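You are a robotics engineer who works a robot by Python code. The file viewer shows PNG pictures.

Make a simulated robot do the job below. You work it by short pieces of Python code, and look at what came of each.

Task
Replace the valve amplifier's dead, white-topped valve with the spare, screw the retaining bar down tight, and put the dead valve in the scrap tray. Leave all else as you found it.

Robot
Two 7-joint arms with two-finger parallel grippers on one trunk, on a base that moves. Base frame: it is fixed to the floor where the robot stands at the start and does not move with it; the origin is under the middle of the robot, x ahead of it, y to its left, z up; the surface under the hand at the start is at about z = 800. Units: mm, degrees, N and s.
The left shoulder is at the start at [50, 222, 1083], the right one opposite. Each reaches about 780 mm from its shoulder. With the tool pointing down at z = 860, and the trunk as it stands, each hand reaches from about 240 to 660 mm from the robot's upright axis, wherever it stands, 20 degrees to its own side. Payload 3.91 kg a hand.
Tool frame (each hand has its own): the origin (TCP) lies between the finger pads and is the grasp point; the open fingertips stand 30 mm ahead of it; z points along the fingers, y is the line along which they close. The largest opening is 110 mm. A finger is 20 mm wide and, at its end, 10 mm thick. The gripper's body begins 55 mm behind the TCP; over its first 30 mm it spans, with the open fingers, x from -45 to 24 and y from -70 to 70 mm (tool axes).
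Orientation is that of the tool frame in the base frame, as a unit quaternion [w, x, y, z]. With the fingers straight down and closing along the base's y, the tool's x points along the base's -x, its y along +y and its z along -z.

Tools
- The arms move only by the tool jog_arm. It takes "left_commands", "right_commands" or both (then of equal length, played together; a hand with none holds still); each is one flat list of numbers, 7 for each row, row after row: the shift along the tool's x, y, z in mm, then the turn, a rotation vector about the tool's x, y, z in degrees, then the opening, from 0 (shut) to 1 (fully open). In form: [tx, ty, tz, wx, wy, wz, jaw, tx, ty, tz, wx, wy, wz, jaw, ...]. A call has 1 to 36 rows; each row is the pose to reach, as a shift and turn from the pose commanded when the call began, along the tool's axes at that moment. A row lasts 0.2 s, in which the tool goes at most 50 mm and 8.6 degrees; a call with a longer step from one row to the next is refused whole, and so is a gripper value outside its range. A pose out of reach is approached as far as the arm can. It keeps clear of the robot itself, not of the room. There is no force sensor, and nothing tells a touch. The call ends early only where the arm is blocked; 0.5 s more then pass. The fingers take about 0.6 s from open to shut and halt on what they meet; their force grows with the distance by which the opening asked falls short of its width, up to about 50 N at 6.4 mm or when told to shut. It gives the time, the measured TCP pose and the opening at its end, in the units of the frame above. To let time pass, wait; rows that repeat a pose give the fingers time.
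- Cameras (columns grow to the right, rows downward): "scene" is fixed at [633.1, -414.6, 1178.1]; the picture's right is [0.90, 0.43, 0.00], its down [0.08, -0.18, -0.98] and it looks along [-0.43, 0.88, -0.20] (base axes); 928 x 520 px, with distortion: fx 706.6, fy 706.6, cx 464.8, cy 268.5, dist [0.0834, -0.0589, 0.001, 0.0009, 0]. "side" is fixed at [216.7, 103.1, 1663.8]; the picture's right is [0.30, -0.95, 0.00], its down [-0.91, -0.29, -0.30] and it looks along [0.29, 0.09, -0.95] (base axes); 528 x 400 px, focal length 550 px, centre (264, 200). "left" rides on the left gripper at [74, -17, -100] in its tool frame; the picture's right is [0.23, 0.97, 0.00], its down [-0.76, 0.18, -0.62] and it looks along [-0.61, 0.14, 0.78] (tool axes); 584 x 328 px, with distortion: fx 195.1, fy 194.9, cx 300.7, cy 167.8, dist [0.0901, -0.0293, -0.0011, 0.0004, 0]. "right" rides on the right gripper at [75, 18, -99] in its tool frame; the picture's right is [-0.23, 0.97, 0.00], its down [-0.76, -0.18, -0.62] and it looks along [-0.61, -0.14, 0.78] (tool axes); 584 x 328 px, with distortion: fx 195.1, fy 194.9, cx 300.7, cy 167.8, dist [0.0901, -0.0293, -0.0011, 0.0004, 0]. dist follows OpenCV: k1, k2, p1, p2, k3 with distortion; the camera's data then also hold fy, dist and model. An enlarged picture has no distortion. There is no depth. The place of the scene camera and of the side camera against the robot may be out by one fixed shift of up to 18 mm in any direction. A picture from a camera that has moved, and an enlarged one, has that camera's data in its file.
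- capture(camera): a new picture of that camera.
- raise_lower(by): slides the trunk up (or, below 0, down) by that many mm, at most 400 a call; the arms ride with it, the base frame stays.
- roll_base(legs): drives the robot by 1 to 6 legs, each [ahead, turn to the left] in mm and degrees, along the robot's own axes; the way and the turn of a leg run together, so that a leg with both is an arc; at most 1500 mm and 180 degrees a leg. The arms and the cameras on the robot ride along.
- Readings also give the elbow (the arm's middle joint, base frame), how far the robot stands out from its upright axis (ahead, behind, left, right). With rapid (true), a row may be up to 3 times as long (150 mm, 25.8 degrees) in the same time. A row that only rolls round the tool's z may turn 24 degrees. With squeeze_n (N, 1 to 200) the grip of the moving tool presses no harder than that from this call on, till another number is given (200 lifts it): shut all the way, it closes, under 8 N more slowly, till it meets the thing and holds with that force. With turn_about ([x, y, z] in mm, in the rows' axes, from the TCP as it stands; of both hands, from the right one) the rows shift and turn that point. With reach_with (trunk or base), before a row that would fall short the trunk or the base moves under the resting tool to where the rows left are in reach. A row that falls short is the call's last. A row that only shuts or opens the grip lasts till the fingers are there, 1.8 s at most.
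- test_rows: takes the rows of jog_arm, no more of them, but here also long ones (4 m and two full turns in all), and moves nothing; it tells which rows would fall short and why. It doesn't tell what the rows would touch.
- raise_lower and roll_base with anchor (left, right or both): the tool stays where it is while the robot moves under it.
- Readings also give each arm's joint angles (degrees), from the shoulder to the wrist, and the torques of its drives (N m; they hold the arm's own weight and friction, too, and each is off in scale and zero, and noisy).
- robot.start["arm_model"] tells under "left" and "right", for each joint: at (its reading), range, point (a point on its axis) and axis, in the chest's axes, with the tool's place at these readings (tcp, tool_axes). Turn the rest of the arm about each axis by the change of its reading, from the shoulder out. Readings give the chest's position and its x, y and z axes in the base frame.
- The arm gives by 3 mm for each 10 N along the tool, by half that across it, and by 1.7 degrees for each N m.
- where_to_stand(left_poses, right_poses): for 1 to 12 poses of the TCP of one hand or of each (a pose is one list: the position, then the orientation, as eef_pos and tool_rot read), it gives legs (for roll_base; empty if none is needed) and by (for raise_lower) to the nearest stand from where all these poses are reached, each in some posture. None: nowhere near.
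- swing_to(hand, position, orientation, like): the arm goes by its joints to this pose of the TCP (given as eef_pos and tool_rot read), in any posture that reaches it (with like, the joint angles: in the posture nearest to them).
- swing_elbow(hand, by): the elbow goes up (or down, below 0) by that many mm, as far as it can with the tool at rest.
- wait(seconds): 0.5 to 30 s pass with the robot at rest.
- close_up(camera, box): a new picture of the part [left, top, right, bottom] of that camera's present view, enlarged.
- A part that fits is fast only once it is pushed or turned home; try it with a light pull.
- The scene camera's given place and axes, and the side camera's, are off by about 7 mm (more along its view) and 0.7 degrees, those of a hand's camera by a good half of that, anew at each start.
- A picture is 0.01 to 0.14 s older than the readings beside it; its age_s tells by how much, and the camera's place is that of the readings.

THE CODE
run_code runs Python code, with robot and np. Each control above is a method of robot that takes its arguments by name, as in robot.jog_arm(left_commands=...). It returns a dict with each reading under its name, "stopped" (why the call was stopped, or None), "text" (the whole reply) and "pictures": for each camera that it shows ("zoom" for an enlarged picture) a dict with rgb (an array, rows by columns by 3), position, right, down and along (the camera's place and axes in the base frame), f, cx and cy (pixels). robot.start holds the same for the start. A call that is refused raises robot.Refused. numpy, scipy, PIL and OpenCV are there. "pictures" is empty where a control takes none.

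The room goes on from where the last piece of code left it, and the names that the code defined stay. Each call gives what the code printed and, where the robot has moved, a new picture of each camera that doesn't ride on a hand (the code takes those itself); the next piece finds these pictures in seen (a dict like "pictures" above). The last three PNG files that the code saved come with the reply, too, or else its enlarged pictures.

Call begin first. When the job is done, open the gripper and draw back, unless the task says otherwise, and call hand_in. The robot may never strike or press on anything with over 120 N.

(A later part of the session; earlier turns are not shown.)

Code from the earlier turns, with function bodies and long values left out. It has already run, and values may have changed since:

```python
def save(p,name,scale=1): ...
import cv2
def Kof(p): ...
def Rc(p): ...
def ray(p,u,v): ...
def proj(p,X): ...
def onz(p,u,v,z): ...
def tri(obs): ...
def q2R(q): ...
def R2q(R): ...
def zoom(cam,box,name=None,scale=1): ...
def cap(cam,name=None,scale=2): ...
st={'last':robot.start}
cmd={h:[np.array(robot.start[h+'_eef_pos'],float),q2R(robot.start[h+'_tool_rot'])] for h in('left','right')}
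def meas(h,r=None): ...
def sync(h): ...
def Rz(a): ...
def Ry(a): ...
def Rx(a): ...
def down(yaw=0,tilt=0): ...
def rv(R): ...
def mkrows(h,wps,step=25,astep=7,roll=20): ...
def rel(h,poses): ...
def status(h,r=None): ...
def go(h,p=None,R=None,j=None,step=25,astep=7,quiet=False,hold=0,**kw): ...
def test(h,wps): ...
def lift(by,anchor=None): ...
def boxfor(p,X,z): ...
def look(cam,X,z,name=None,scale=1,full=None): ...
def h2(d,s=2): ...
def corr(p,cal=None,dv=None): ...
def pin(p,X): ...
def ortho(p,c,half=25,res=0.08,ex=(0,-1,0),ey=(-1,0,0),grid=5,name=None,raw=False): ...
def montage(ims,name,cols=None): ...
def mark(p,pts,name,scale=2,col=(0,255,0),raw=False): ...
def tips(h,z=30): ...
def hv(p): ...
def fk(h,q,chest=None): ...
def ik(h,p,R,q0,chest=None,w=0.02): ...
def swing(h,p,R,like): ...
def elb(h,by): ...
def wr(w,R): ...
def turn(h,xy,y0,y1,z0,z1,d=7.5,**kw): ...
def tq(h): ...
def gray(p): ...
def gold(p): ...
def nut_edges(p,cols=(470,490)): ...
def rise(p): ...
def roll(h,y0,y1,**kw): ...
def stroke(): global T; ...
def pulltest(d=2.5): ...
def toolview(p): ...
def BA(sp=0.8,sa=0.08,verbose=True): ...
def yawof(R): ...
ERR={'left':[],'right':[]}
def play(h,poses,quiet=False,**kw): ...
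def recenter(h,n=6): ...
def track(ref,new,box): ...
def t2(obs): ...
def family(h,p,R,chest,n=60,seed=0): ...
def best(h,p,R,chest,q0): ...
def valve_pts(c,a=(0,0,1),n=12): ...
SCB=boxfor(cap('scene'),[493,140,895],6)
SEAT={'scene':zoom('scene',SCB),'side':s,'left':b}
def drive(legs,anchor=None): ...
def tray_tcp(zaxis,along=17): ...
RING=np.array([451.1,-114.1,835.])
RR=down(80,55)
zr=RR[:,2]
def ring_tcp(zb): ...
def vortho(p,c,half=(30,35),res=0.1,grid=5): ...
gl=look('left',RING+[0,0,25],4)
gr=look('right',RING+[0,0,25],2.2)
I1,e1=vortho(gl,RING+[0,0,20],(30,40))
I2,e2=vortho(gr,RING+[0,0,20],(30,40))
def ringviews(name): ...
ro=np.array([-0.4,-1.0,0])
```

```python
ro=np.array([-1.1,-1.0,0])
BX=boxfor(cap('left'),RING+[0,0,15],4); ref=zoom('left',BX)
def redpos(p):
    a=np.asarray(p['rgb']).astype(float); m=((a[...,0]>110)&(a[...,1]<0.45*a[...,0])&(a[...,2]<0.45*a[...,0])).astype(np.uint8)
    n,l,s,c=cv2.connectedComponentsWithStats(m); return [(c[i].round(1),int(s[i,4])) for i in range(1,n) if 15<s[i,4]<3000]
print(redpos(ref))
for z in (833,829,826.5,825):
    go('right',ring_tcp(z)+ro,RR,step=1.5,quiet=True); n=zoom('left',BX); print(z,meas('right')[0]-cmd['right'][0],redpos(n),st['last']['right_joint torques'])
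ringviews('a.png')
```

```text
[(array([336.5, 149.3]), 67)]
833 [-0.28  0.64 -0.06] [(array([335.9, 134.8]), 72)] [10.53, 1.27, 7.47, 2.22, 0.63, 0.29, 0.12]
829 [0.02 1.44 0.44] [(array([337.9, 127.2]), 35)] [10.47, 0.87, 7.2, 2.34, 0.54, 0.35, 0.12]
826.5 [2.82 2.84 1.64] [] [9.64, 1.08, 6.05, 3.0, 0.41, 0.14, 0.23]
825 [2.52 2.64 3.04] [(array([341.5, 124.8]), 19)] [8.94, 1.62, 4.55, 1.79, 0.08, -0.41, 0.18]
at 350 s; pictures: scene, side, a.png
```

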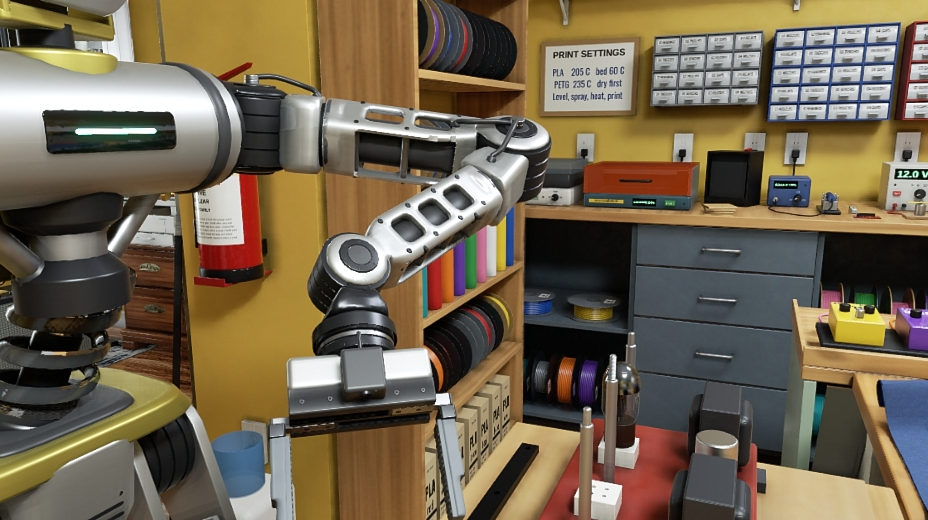

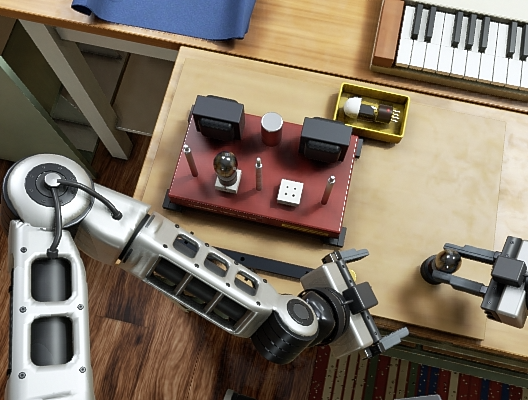

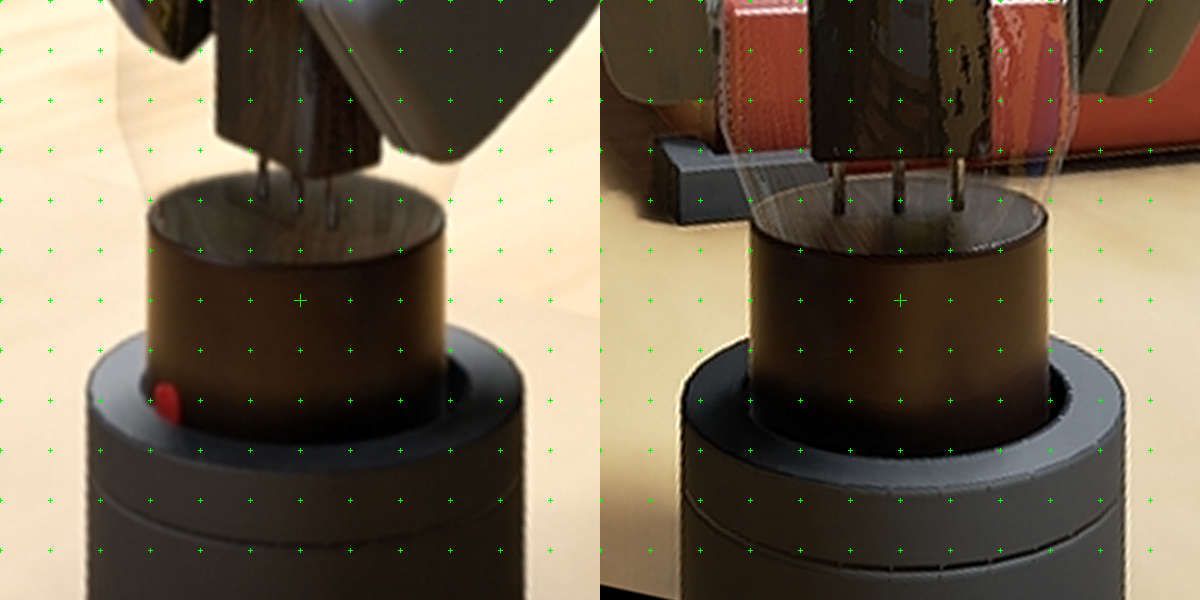

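```python
go('right',ring_tcp(827.3)+ro+[0.5,0.5,0],RR,step=1.5,quiet=True)
go('right',j=0.42,hold=3,quiet=True); go('right',j=0.6,hold=1,quiet=True)
go('right',cmd['right'][0]-70*zr,RR,step=10)
gl=look('left',RING+[0,0,35],2.6); gr=look('right',RING+[0,0,35],2.0)
I1,e1=vortho(gl,RING+[0,0,35],(30,50),res=0.125); I2,e2=vortho(gr,RING+[0,0,35],(30,50),res=0.125); montage([I1,I2],'a.png'); print(e1,e2)
s=look('side',RING+[0,0,30],6,'b.png',1.5)
```

```text
right t 353.9 pos [ 439.5 -184.8  931. ] err [1.87 2.81 2.79] rerr [-0.11  0.1  -0.2 ] open 65.9 q [ 56.  66. -74. 102. 126. -46. -71.] stop None
[-0.71 -0.7   0.  ] [ 0.97 -0.23  0.  ]
at 354 s; pictures: scene, side, a.png, b.png
```

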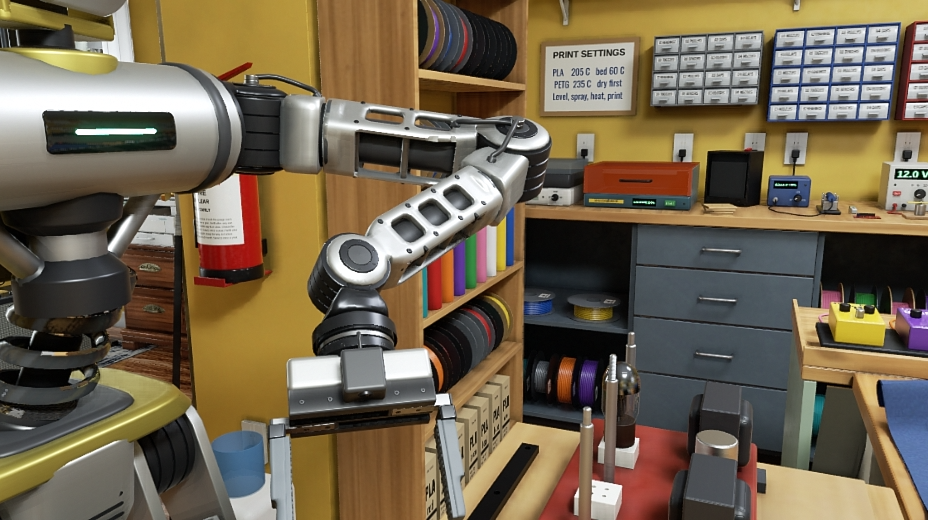

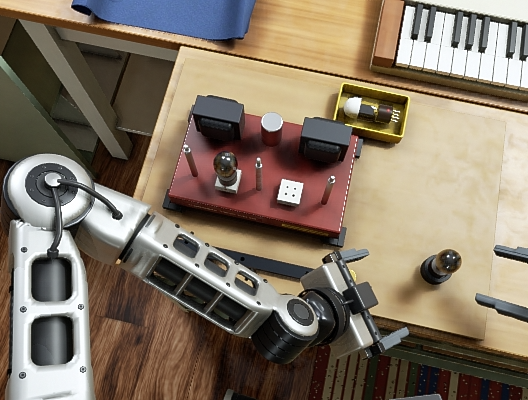

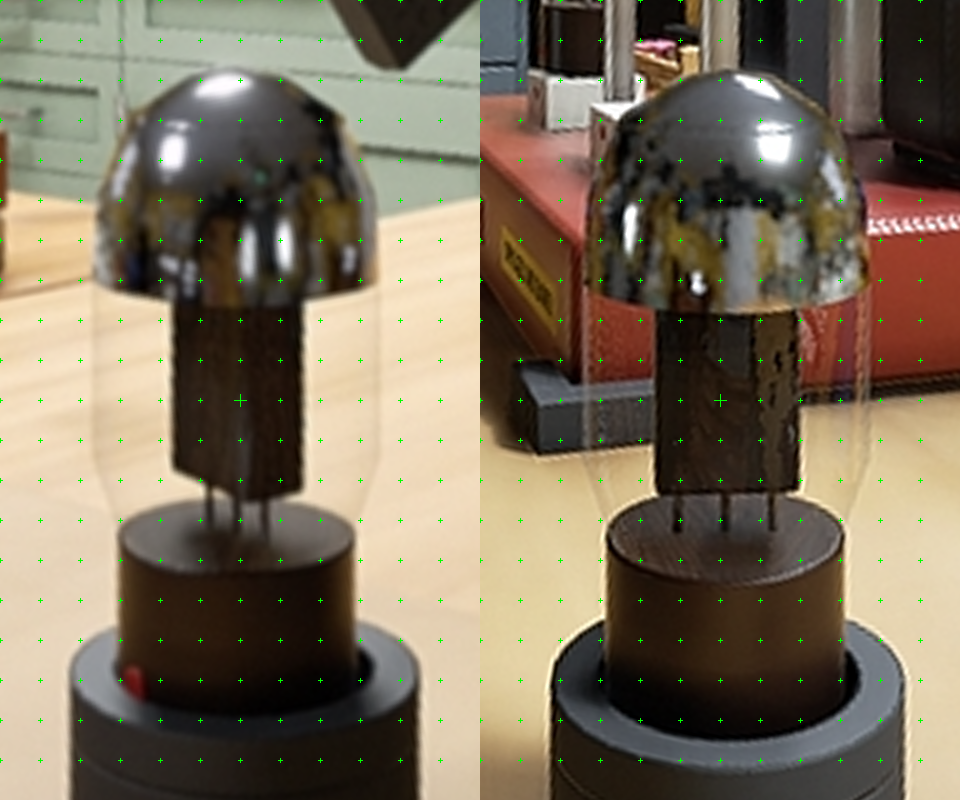

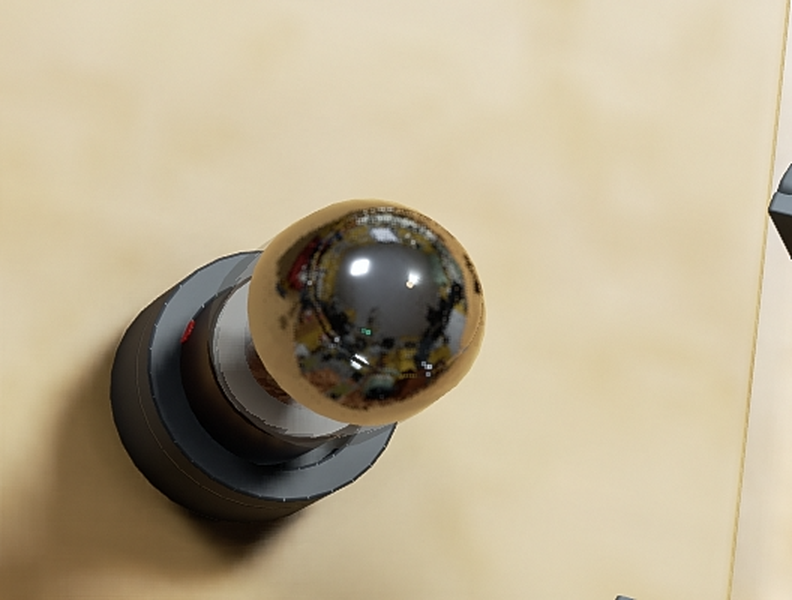

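```python
go('right',[430,-270,940],down(80,48),step=20,quiet=True)
go('left',[350,40,1010],down(-50,25),step=20,quiet=True)
VS=np.array([451.8,-114.4]); GY=-10.
go('left',[400,0,1020],down(GY),j=0.5)
go('left',[*VS,1000],down(GY))
go('left',[*VS,975],down(GY),step=10)
recenter('left',4)
go('left',[*VS,955],down(GY),step=10)
gl=look('left',[*VS,870],3.5); mark(hv(gl),valve_pts([*VS,829.5]),'a.png')
gr=look('right',[*VS,890],2.5); I2,e2=vortho(gr,[*VS,890],(45,60),res=0.15); I2.save('b.png')
```

```text
left t 358.7 pos [ 397.8    1.7 1019.4] err [-2.2  1.7 -0.6] rerr [-0.2   0.36  0.6 ] open 82.6 q [ 111.   14. -107.  100.  -71.   75. -109.] stop None
left t 360.7 pos [ 450.6 -112.9 1003.4] err [-1.2  1.5  3.4] rerr [-0.24 -0.09  0.48] open 54.7 q [ 104.  -10. -107.   65.  -69.   79. -118.] stop None
left t 361.7 pos [ 451.8 -113.5  977.2] err [0.  0.9 2.2] rerr [-0.34  0.03  0.71] open 54.7 q [ 102.  -11. -108.   64.  -70.   77. -119.] stop None
recenter left [-1.4   1.45  1.35 -0.26  0.15  0.54] [0.91 0.33 1.55 0.05 0.19 0.13]
left t 362.8 pos [ 451.7 -113.4  956. ] err [-0.1  1.   1. ] rerr [-0.22  0.13 -0.21] open 54.7 q [  99.  -11. -110.   63.  -72.   75. -119.] stop None
at 363 s; pictures: scene, side, a.png, b.png
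```

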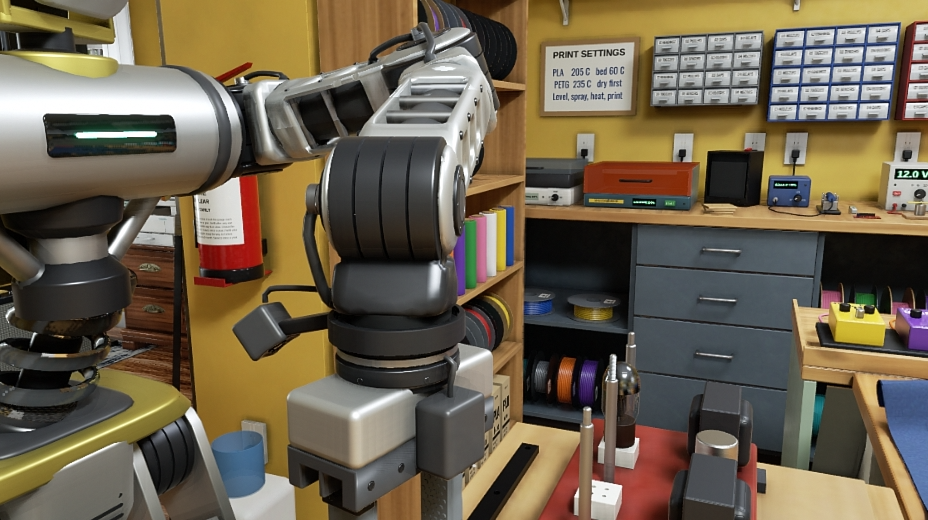

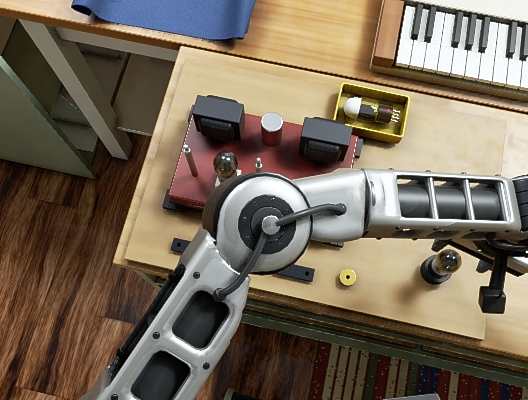

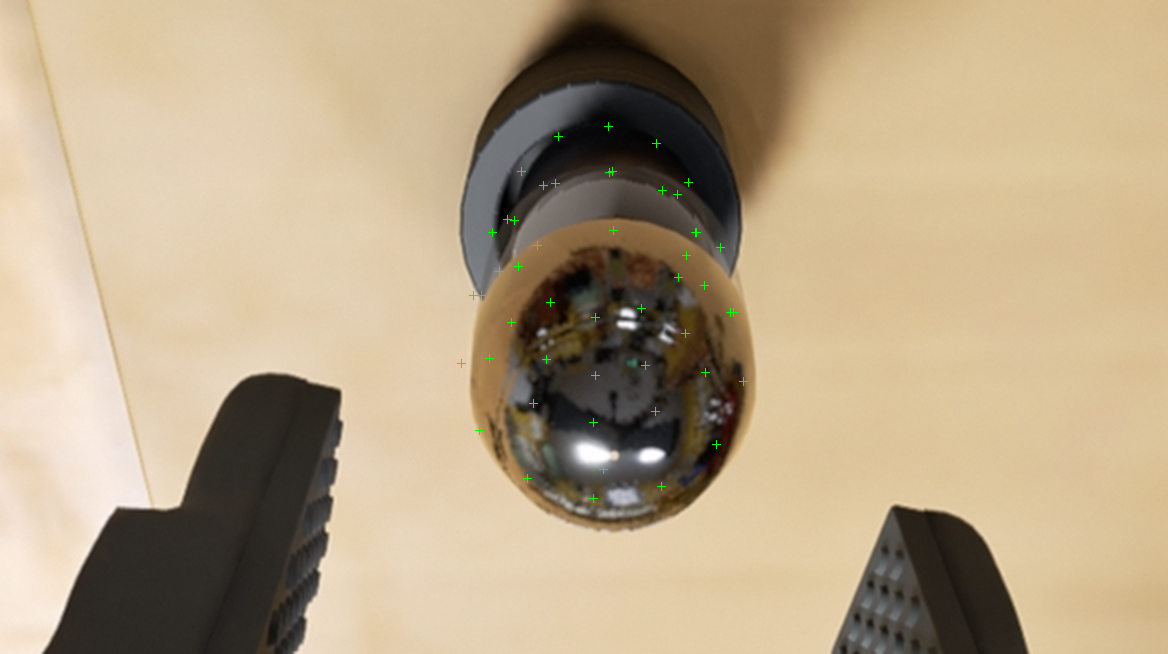

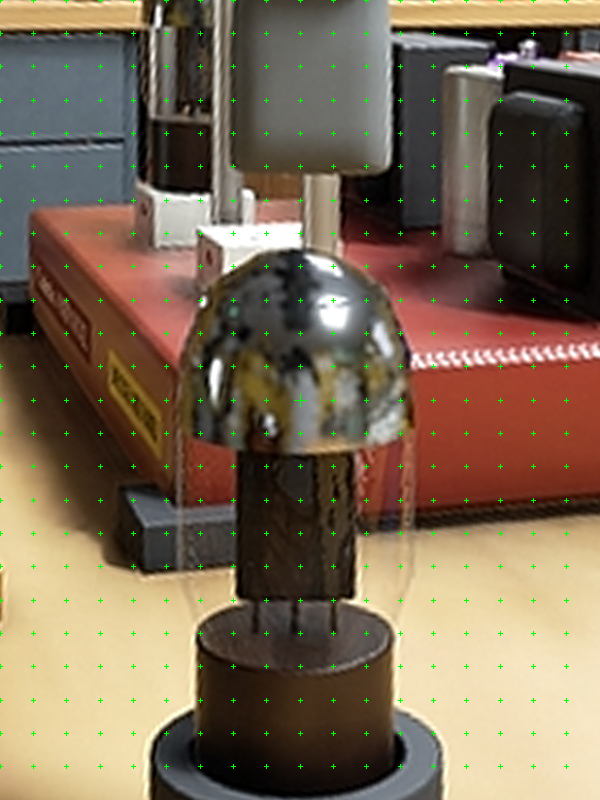

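```python
VS=np.array([451.5,-113.3])
go('left',[*VS,895],down(GY),step=8)
gl=look('left',[*VS,870],2.5); mark(hv(gl),valve_pts([*VS,829.5]),'a.png',1.5)
gr=look('right',[*VS,880],2.5); I2,e2=vortho(gr,[*VS,880],(45,55),res=0.15); I2.save('b.png')
```

```text
left t 364.7 pos [ 452.1 -112.9  896. ] err [0.6 0.4 1. ] rerr [-0.22  0.13 -0.21] open 54.7 q [  92.  -12. -113.   61.  -76.   70. -119.] stop None
at 365 s; pictures: scene, side, a.png, b.png
```

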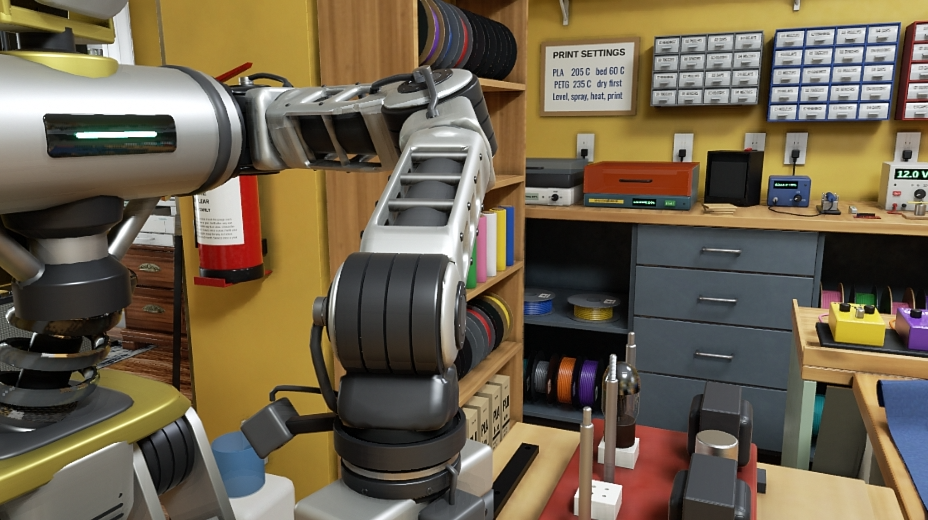

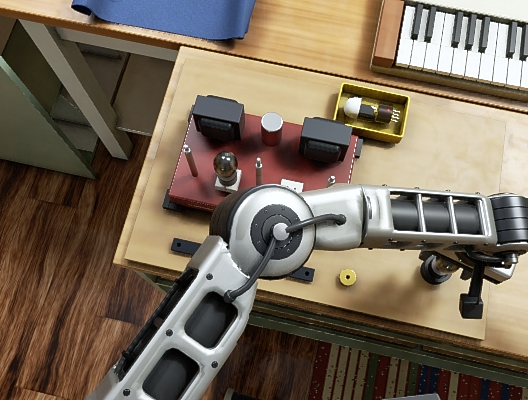

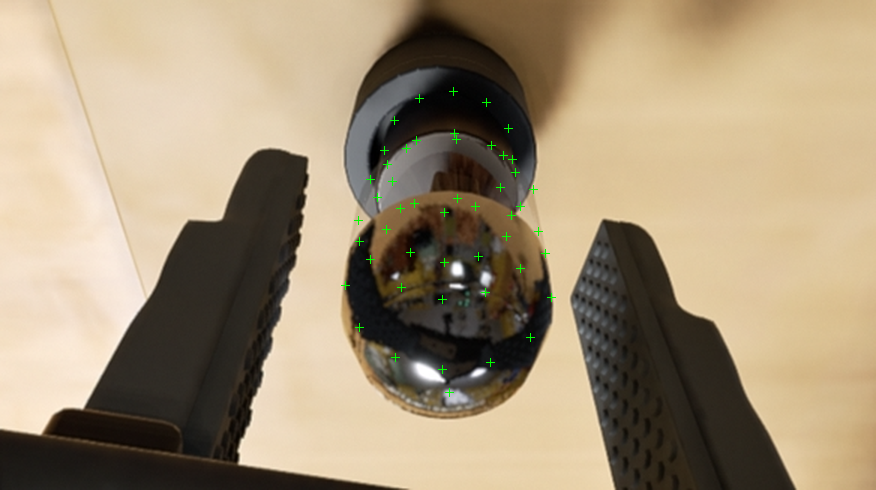

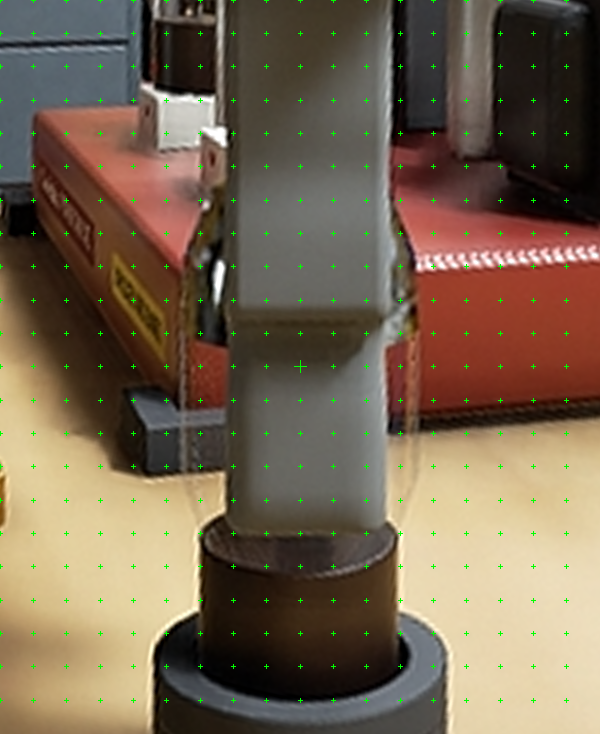

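```python
go('left',j=0.0,hold=3,squeeze_n=20); tq('left')
go('left',[*VS,925],step=3)
gr=look('right',[*VS,880],2.5); I1,e2=vortho(gr,[*VS,880],(35,55),res=0.15)
go('left',[*VS,1075],step=15,quiet=True)
SK=np.array([493.3,139.7]); IY=94.
go('left',[470,20,1075],down(45),step=15,quiet=True)
go('left',[*SK,1075],down(IY),step=15)
I1.save('a.png')
test('right',[([400,-150,1000],down(50,40)),([390,20,980],down(35,45)),([395,65,925],down(35,48))])
```

```text
left t 366.9 pos [ 452.  -113.1  895.8] err [0.5 0.2 0.8] rerr [-0.14 -0.33 -0.1 ] open 33.4 q [  93.  -12. -114.   61.  -76.   70. -119.] stop None
   tq [12.7, 0.79, 4.46, -1.12, -0.05, 0.04, -0.04]
left t 369.2 pos [ 450.9 -112.1  924.5] err [-0.6  1.2 -0.5] rerr [-0.15 -0.45  0.13] open 33.4 q [  96.  -11. -111.   64.  -74.   72. -118.] stop None
left t 376.0 pos [ 494.4  141.3 1076.1] err [1.1 1.6 1.1] rerr [-0.   -0.    0.13] open 33.4 q [ 122.   28. -120.   86.  -60.   80.  -37.] stop None
every row is in reach
at 376 s; pictures: scene, side, a.png
```

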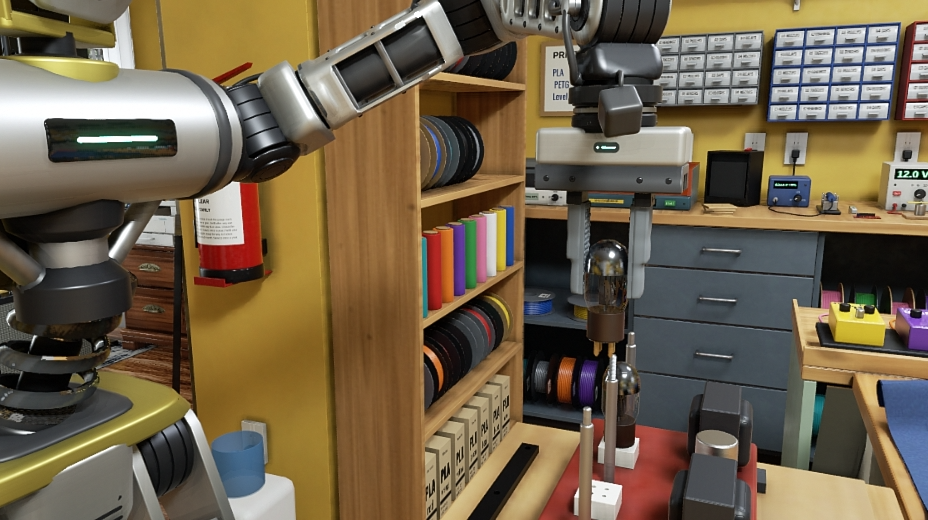

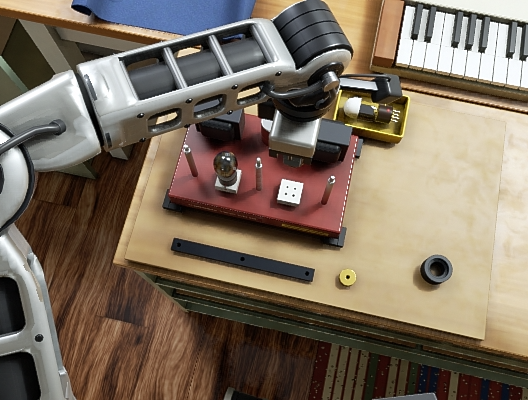

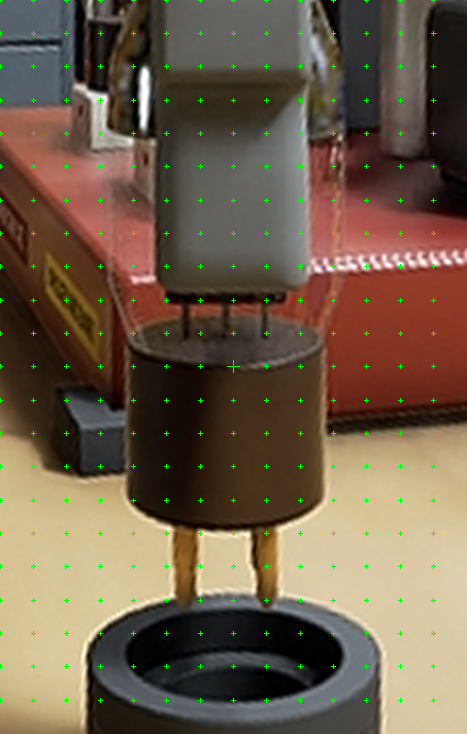

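```python
go('left',[*SK,1000],down(IY),step=12,quiet=True)
go('left',[*SK,963],down(IY),step=6)
go('right',[400,-250,990],down(70,45),quiet=True)
go('right',[385,-100,980],down(45,45),quiet=True); print(st['last']['right_elbow'])
go('right',[375,10,950],down(35,46),step=15); print(st['last']['right_elbow'])
go('right',[385,55,925],down(33,48),step=10); print(st['last']['right_elbow'])
gr=look('right',[*SK,885],6); I1,e1=vortho(gr,[*SK,885],(28,28),res=0.08,grid=0); print(e1)
sc=zoom('scene',SCB); sc['cam']='scene'; I2,e2=vortho(sc,[*SK,885],(28,28),res=0.08,grid=0); print(e2)
montage([I1,I2],'a.png')
```

```text
left t 379.6 pos [494.7 139.5 962.6] err [ 1.4 -0.2 -0.4] rerr [-0.   -0.   -0.11] open 33.4 q [ 112.   26. -125.   89.  -68.   66.  -34.] stop None
[209.4, -469.5, 1103.1]
right t 384.6 pos [375.   11.7 946.9] err [ 0.   1.7 -3.1] rerr [ 0.2   0.03 -0.02] open 65.9 q [ 59.  29. -82. 132.  23. -80.  63.] stop None
[287.8, -347.2, 1032.4]
right t 386.3 pos [386.3  56.4 922.7] err [ 1.3  1.4 -2.3] rerr [-0.32  0.07 -0.08] open 65.9 q [ 56.  20. -86. 123.  15. -80.  66.] stop None
[294.0, -303.1, 1011.8]
[ 0.54 -0.84  0.  ]
[0.97 0.25 0.  ]
at 386 s; pictures: scene, side, a.png
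```

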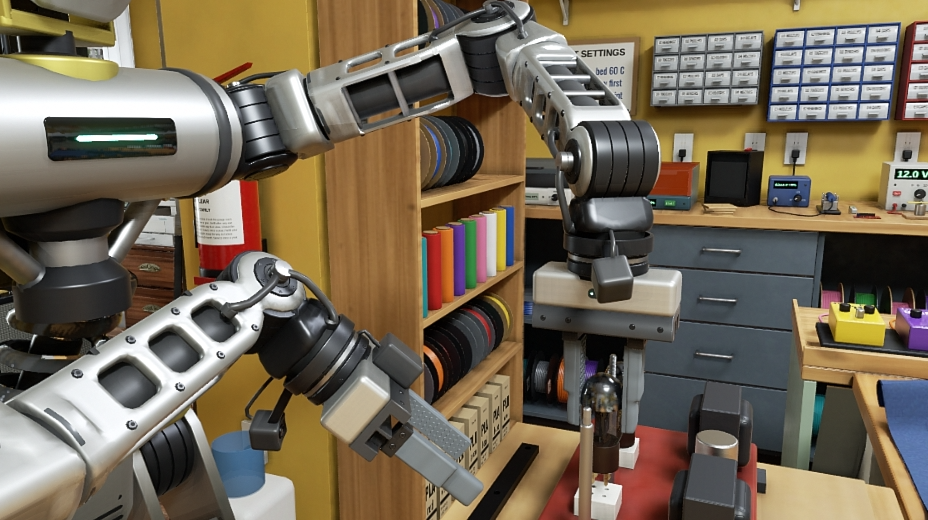

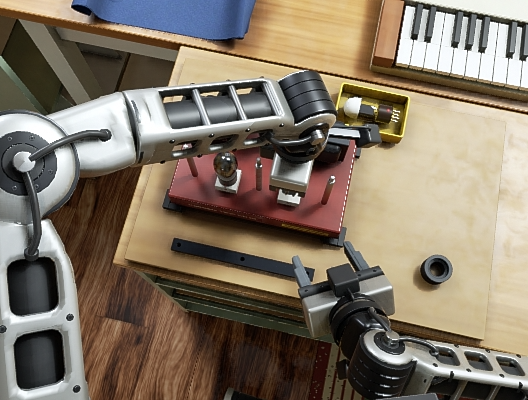

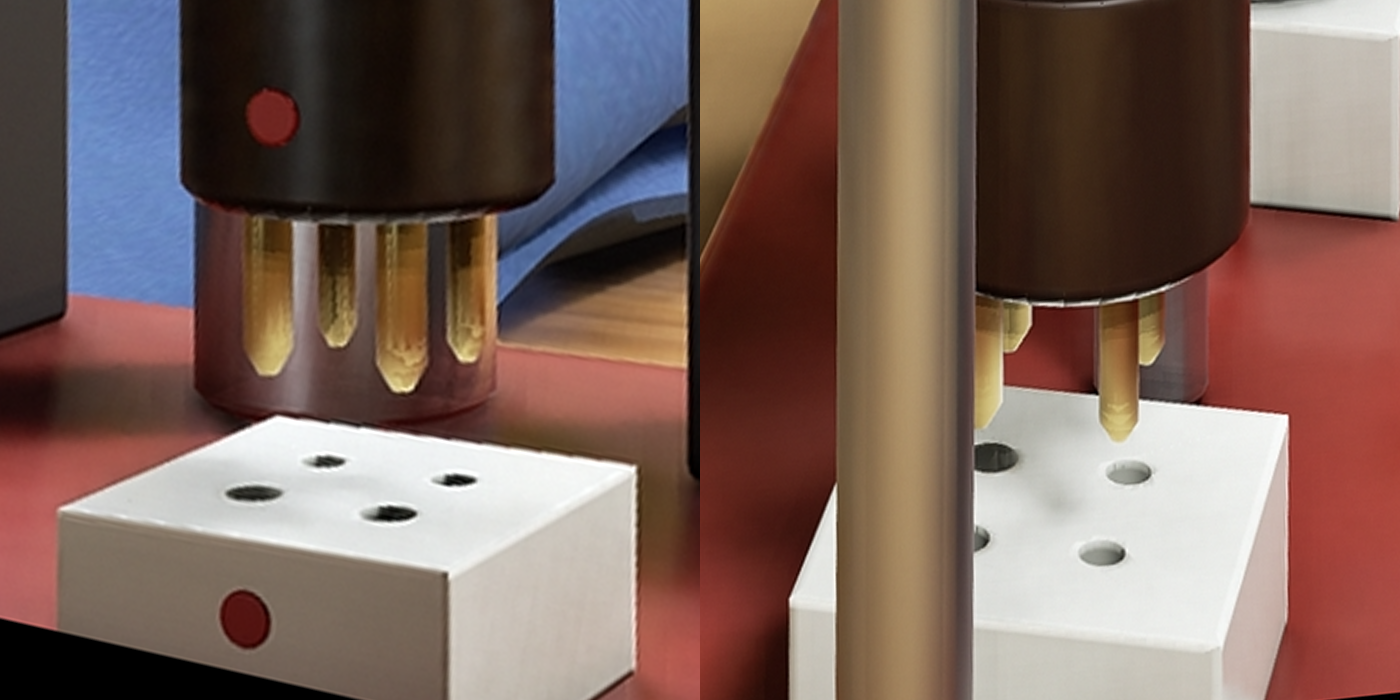

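```python
def sockviews(name):
    gr=look('right',[*SK,882],6); I1,e1=vortho(gr,[*SK,882],(24,22),res=0.06,grid=0)
    sc=zoom('scene',SCB); sc['cam']='scene'; I2,e2=vortho(sc,[*SK,882],(24,22),res=0.06,grid=0)
    montage([I1,I2],name); return gr,sc
PI=SK+[-1.65,0.2]
go('left',[*PI,956.5],step=1.5); tq('left'); _=sockviews('a.png')
```

```text
left t 387.8 pos [493.1 140.9 957.3] err [1.45 1.   0.8 ] rerr [-0.   -0.   -0.11] open 33.4 q [ 111.   26. -126.   89.  -69.   66.  -34.] stop None
   tq [13.32, -0.05, 5.04, -1.57, -0.1, 0.01, 0.0]
at 388 s; pictures: scene, side, a.png
```

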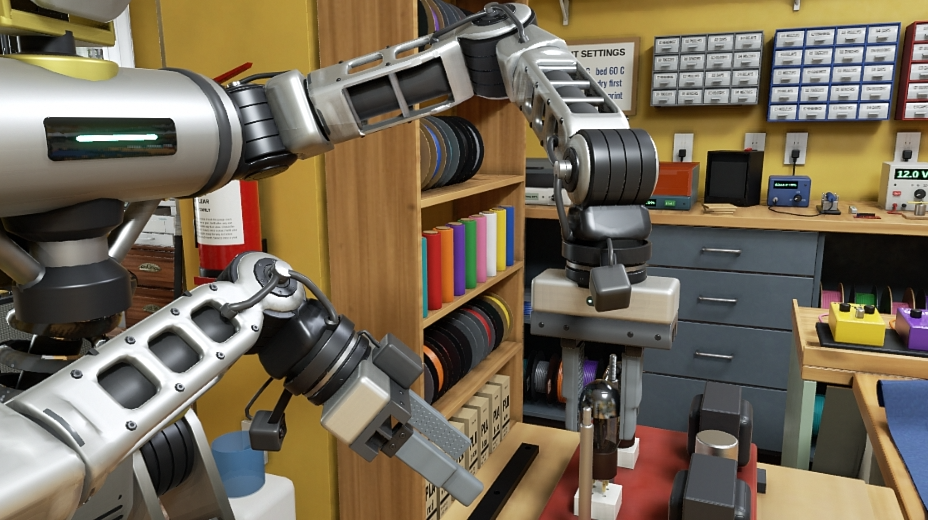

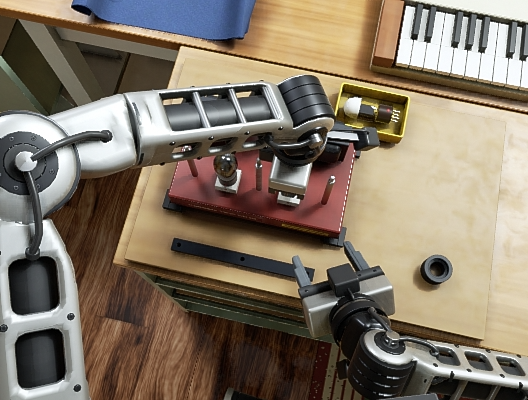

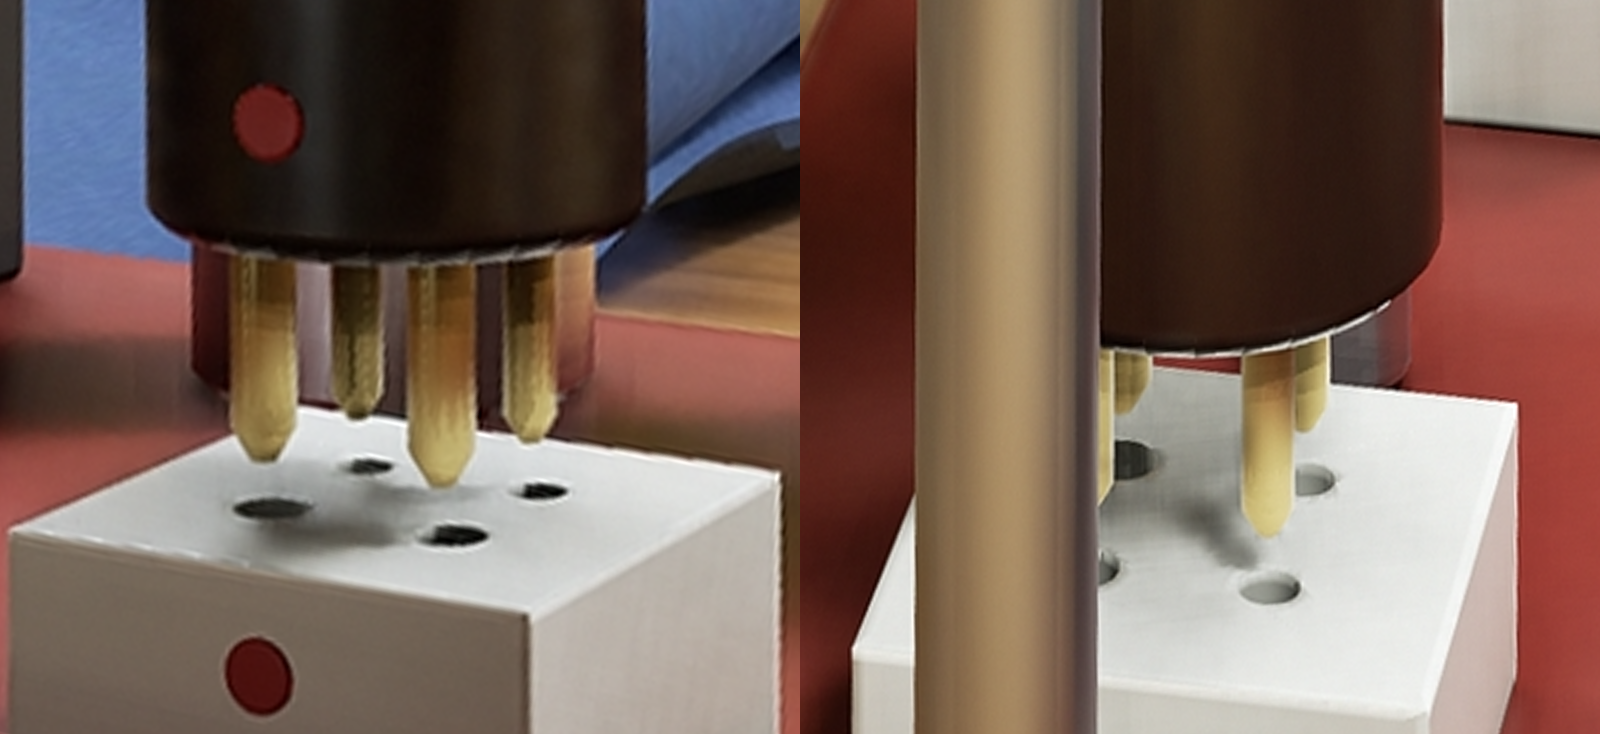

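```python
PI=PI+[0.15,-0.6]
go('left',[*PI,954],step=0.8); tq('left'); _=sockviews('a.png')
```

```text
left t 388.8 pos [492.9 139.1 955.3] err [ 1.1 -0.2  1.3] rerr [-0.   -0.   -0.11] open 33.4 q [ 111.   26. -126.   89.  -69.   66.  -33.] stop None
   tq [12.77, -0.16, 5.11, -1.98, -0.08, 0.01, -0.02]
at 389 s; pictures: scene, side, a.png
```

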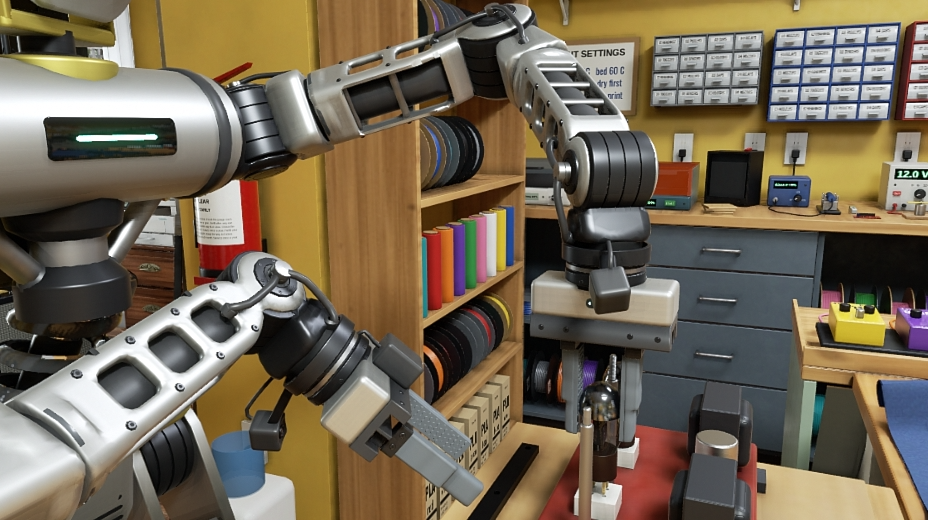

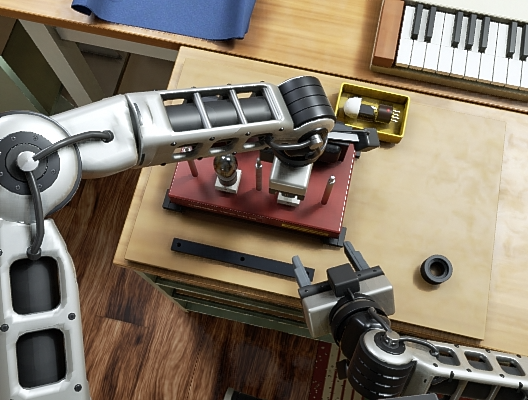

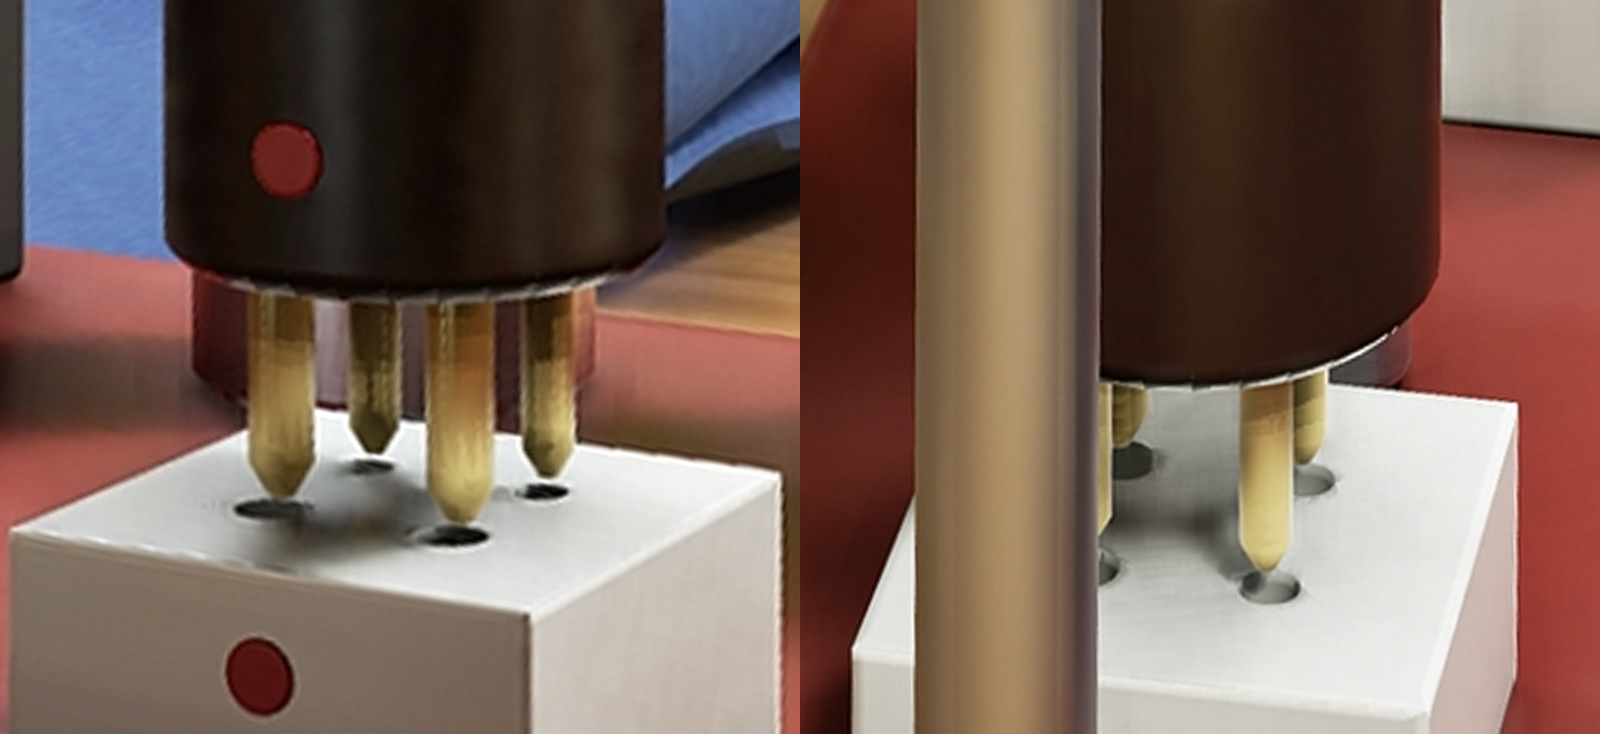

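```python
PI=PI+[-0.05,0.3]
go('left',[*PI,949],step=0.8); tq('left'); _=sockviews('a.png')
```

```text
left t 390.5 pos [492.5 138.8 951.3] err [ 0.75 -0.8   2.3 ] rerr [ 0.08 -0.08 -0.03] open 33.4 q [ 110.   26. -126.   89.  -70.   65.  -33.] stop None
   tq [12.04, 0.44, 4.72, -1.28, -0.08, -0.33, -0.05]
at 391 s; pictures: scene, side, a.png
```

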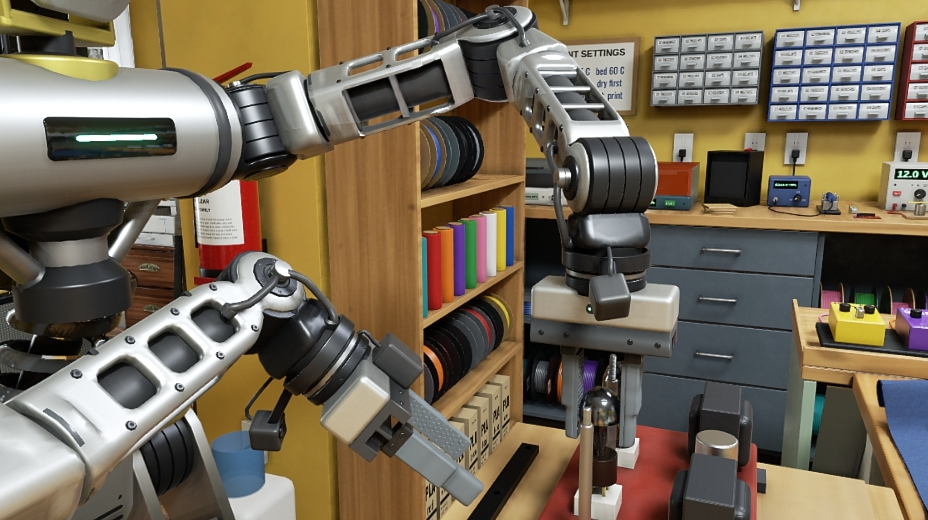

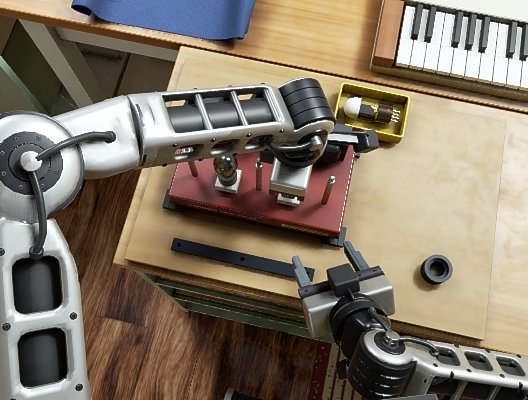

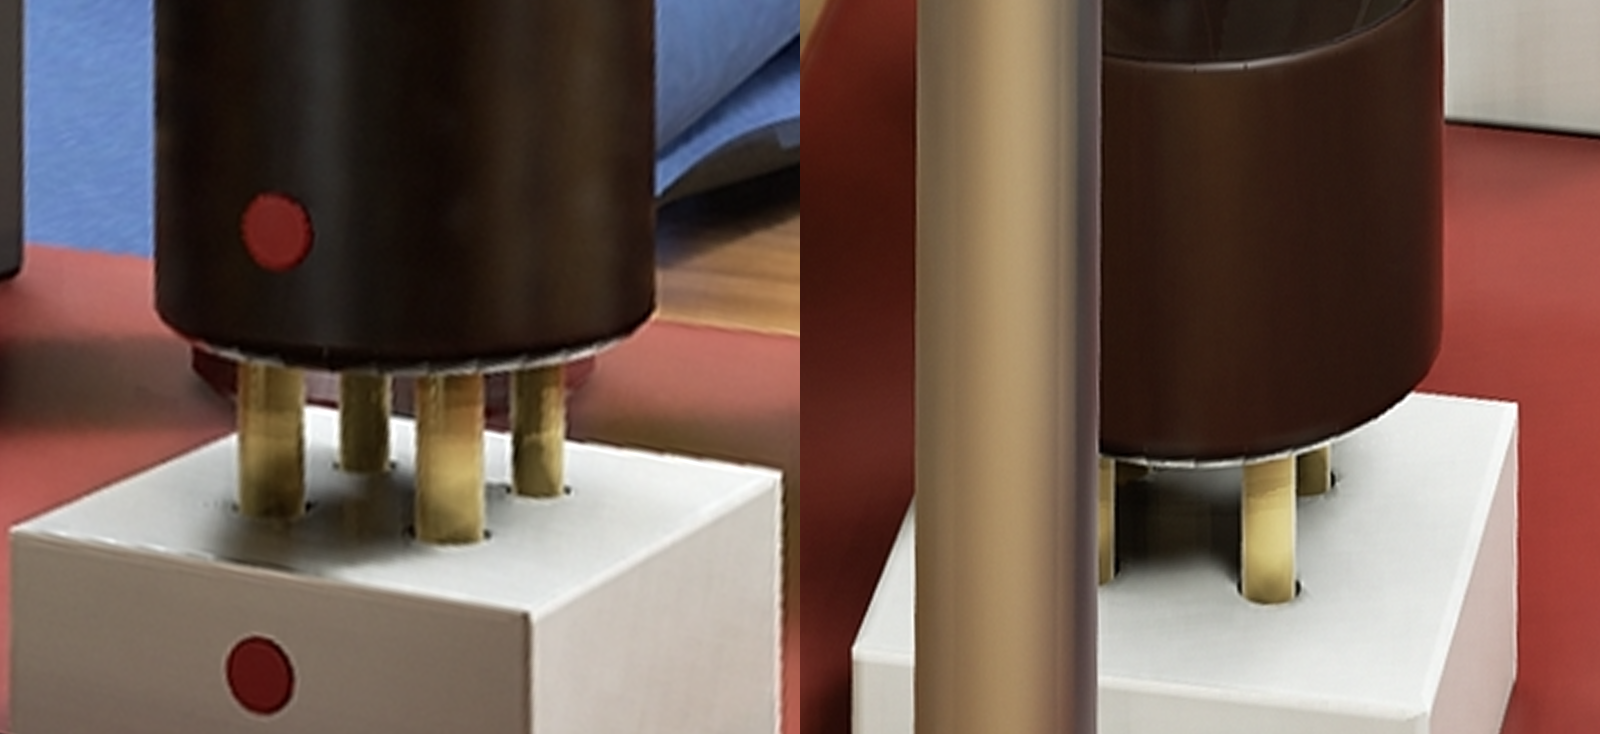

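```python
BX=boxfor(cap('right'),[*SK,882],6)
def dotgap():
    p=zoom('right',BX); a=np.asarray(p['rgb']).astype(float); m=((a[...,0]>90)&(a[...,1]<0.4*a[...,0])&(a[...,2]<0.4*a[...,0])).astype(np.uint8)
    n,l,s,c=cv2.connectedComponentsWithStats(m); d=[c[i] for i in range(1,n) if 200<s[i,4]<700 and s[i,4]>0.65*s[i,2]*s[i,3] and 0.7<s[i,2]/s[i,3]<1.4]
    return [x.round(1) for x in d]
print(dotgap())
for z in (944,941,939,937,935.5):
    go('left',[*PI,z],step=0.8,quiet=True); print(z,meas('left')[0],dotgap(),st['last']['left_opening'],st['last']['left_joint torques'])
gr,sc=sockviews('a.png')
montage([vortho(SEAT['scene'],[*SK,882],(24,22),res=0.06,grid=5)[0],vortho(sc,[*SK,882],(24,22),res=0.06,grid=5)[0]],'b.png')
```

```text
[array([349.3, 148.6])]
944 [492.9 140.2 946.8] [array([345.9, 130.2])] 33.4 [11.5, 0.39, 4.4, -1.3, -0.06, -0.27, -0.05]
941 [493.9 139.9 945.8] [array([343.5, 123.4])] 33.4 [9.64, -0.9, 4.05, -1.36, -0.01, -0.66, -0.12]
939 [493.8 139.9 945.3] [array([342.8, 120.3])] 33.4 [9.05, -0.34, 3.32, -1.0, -0.11, -0.62, -0.07]
937 [493.7 139.9 945.3] [array([341. , 117.8])] 33.4 [8.28, -0.19, 2.74, -0.52, -0.24, -0.83, -0.06]
935.5 [493.  139.5 942.5] [array([340. , 105.9])] 33.4 [8.5, -0.67, 3.14, 0.16, 0.23, -0.5, -0.01]
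at 395 s; pictures: scene, side, a.png, b.png
```

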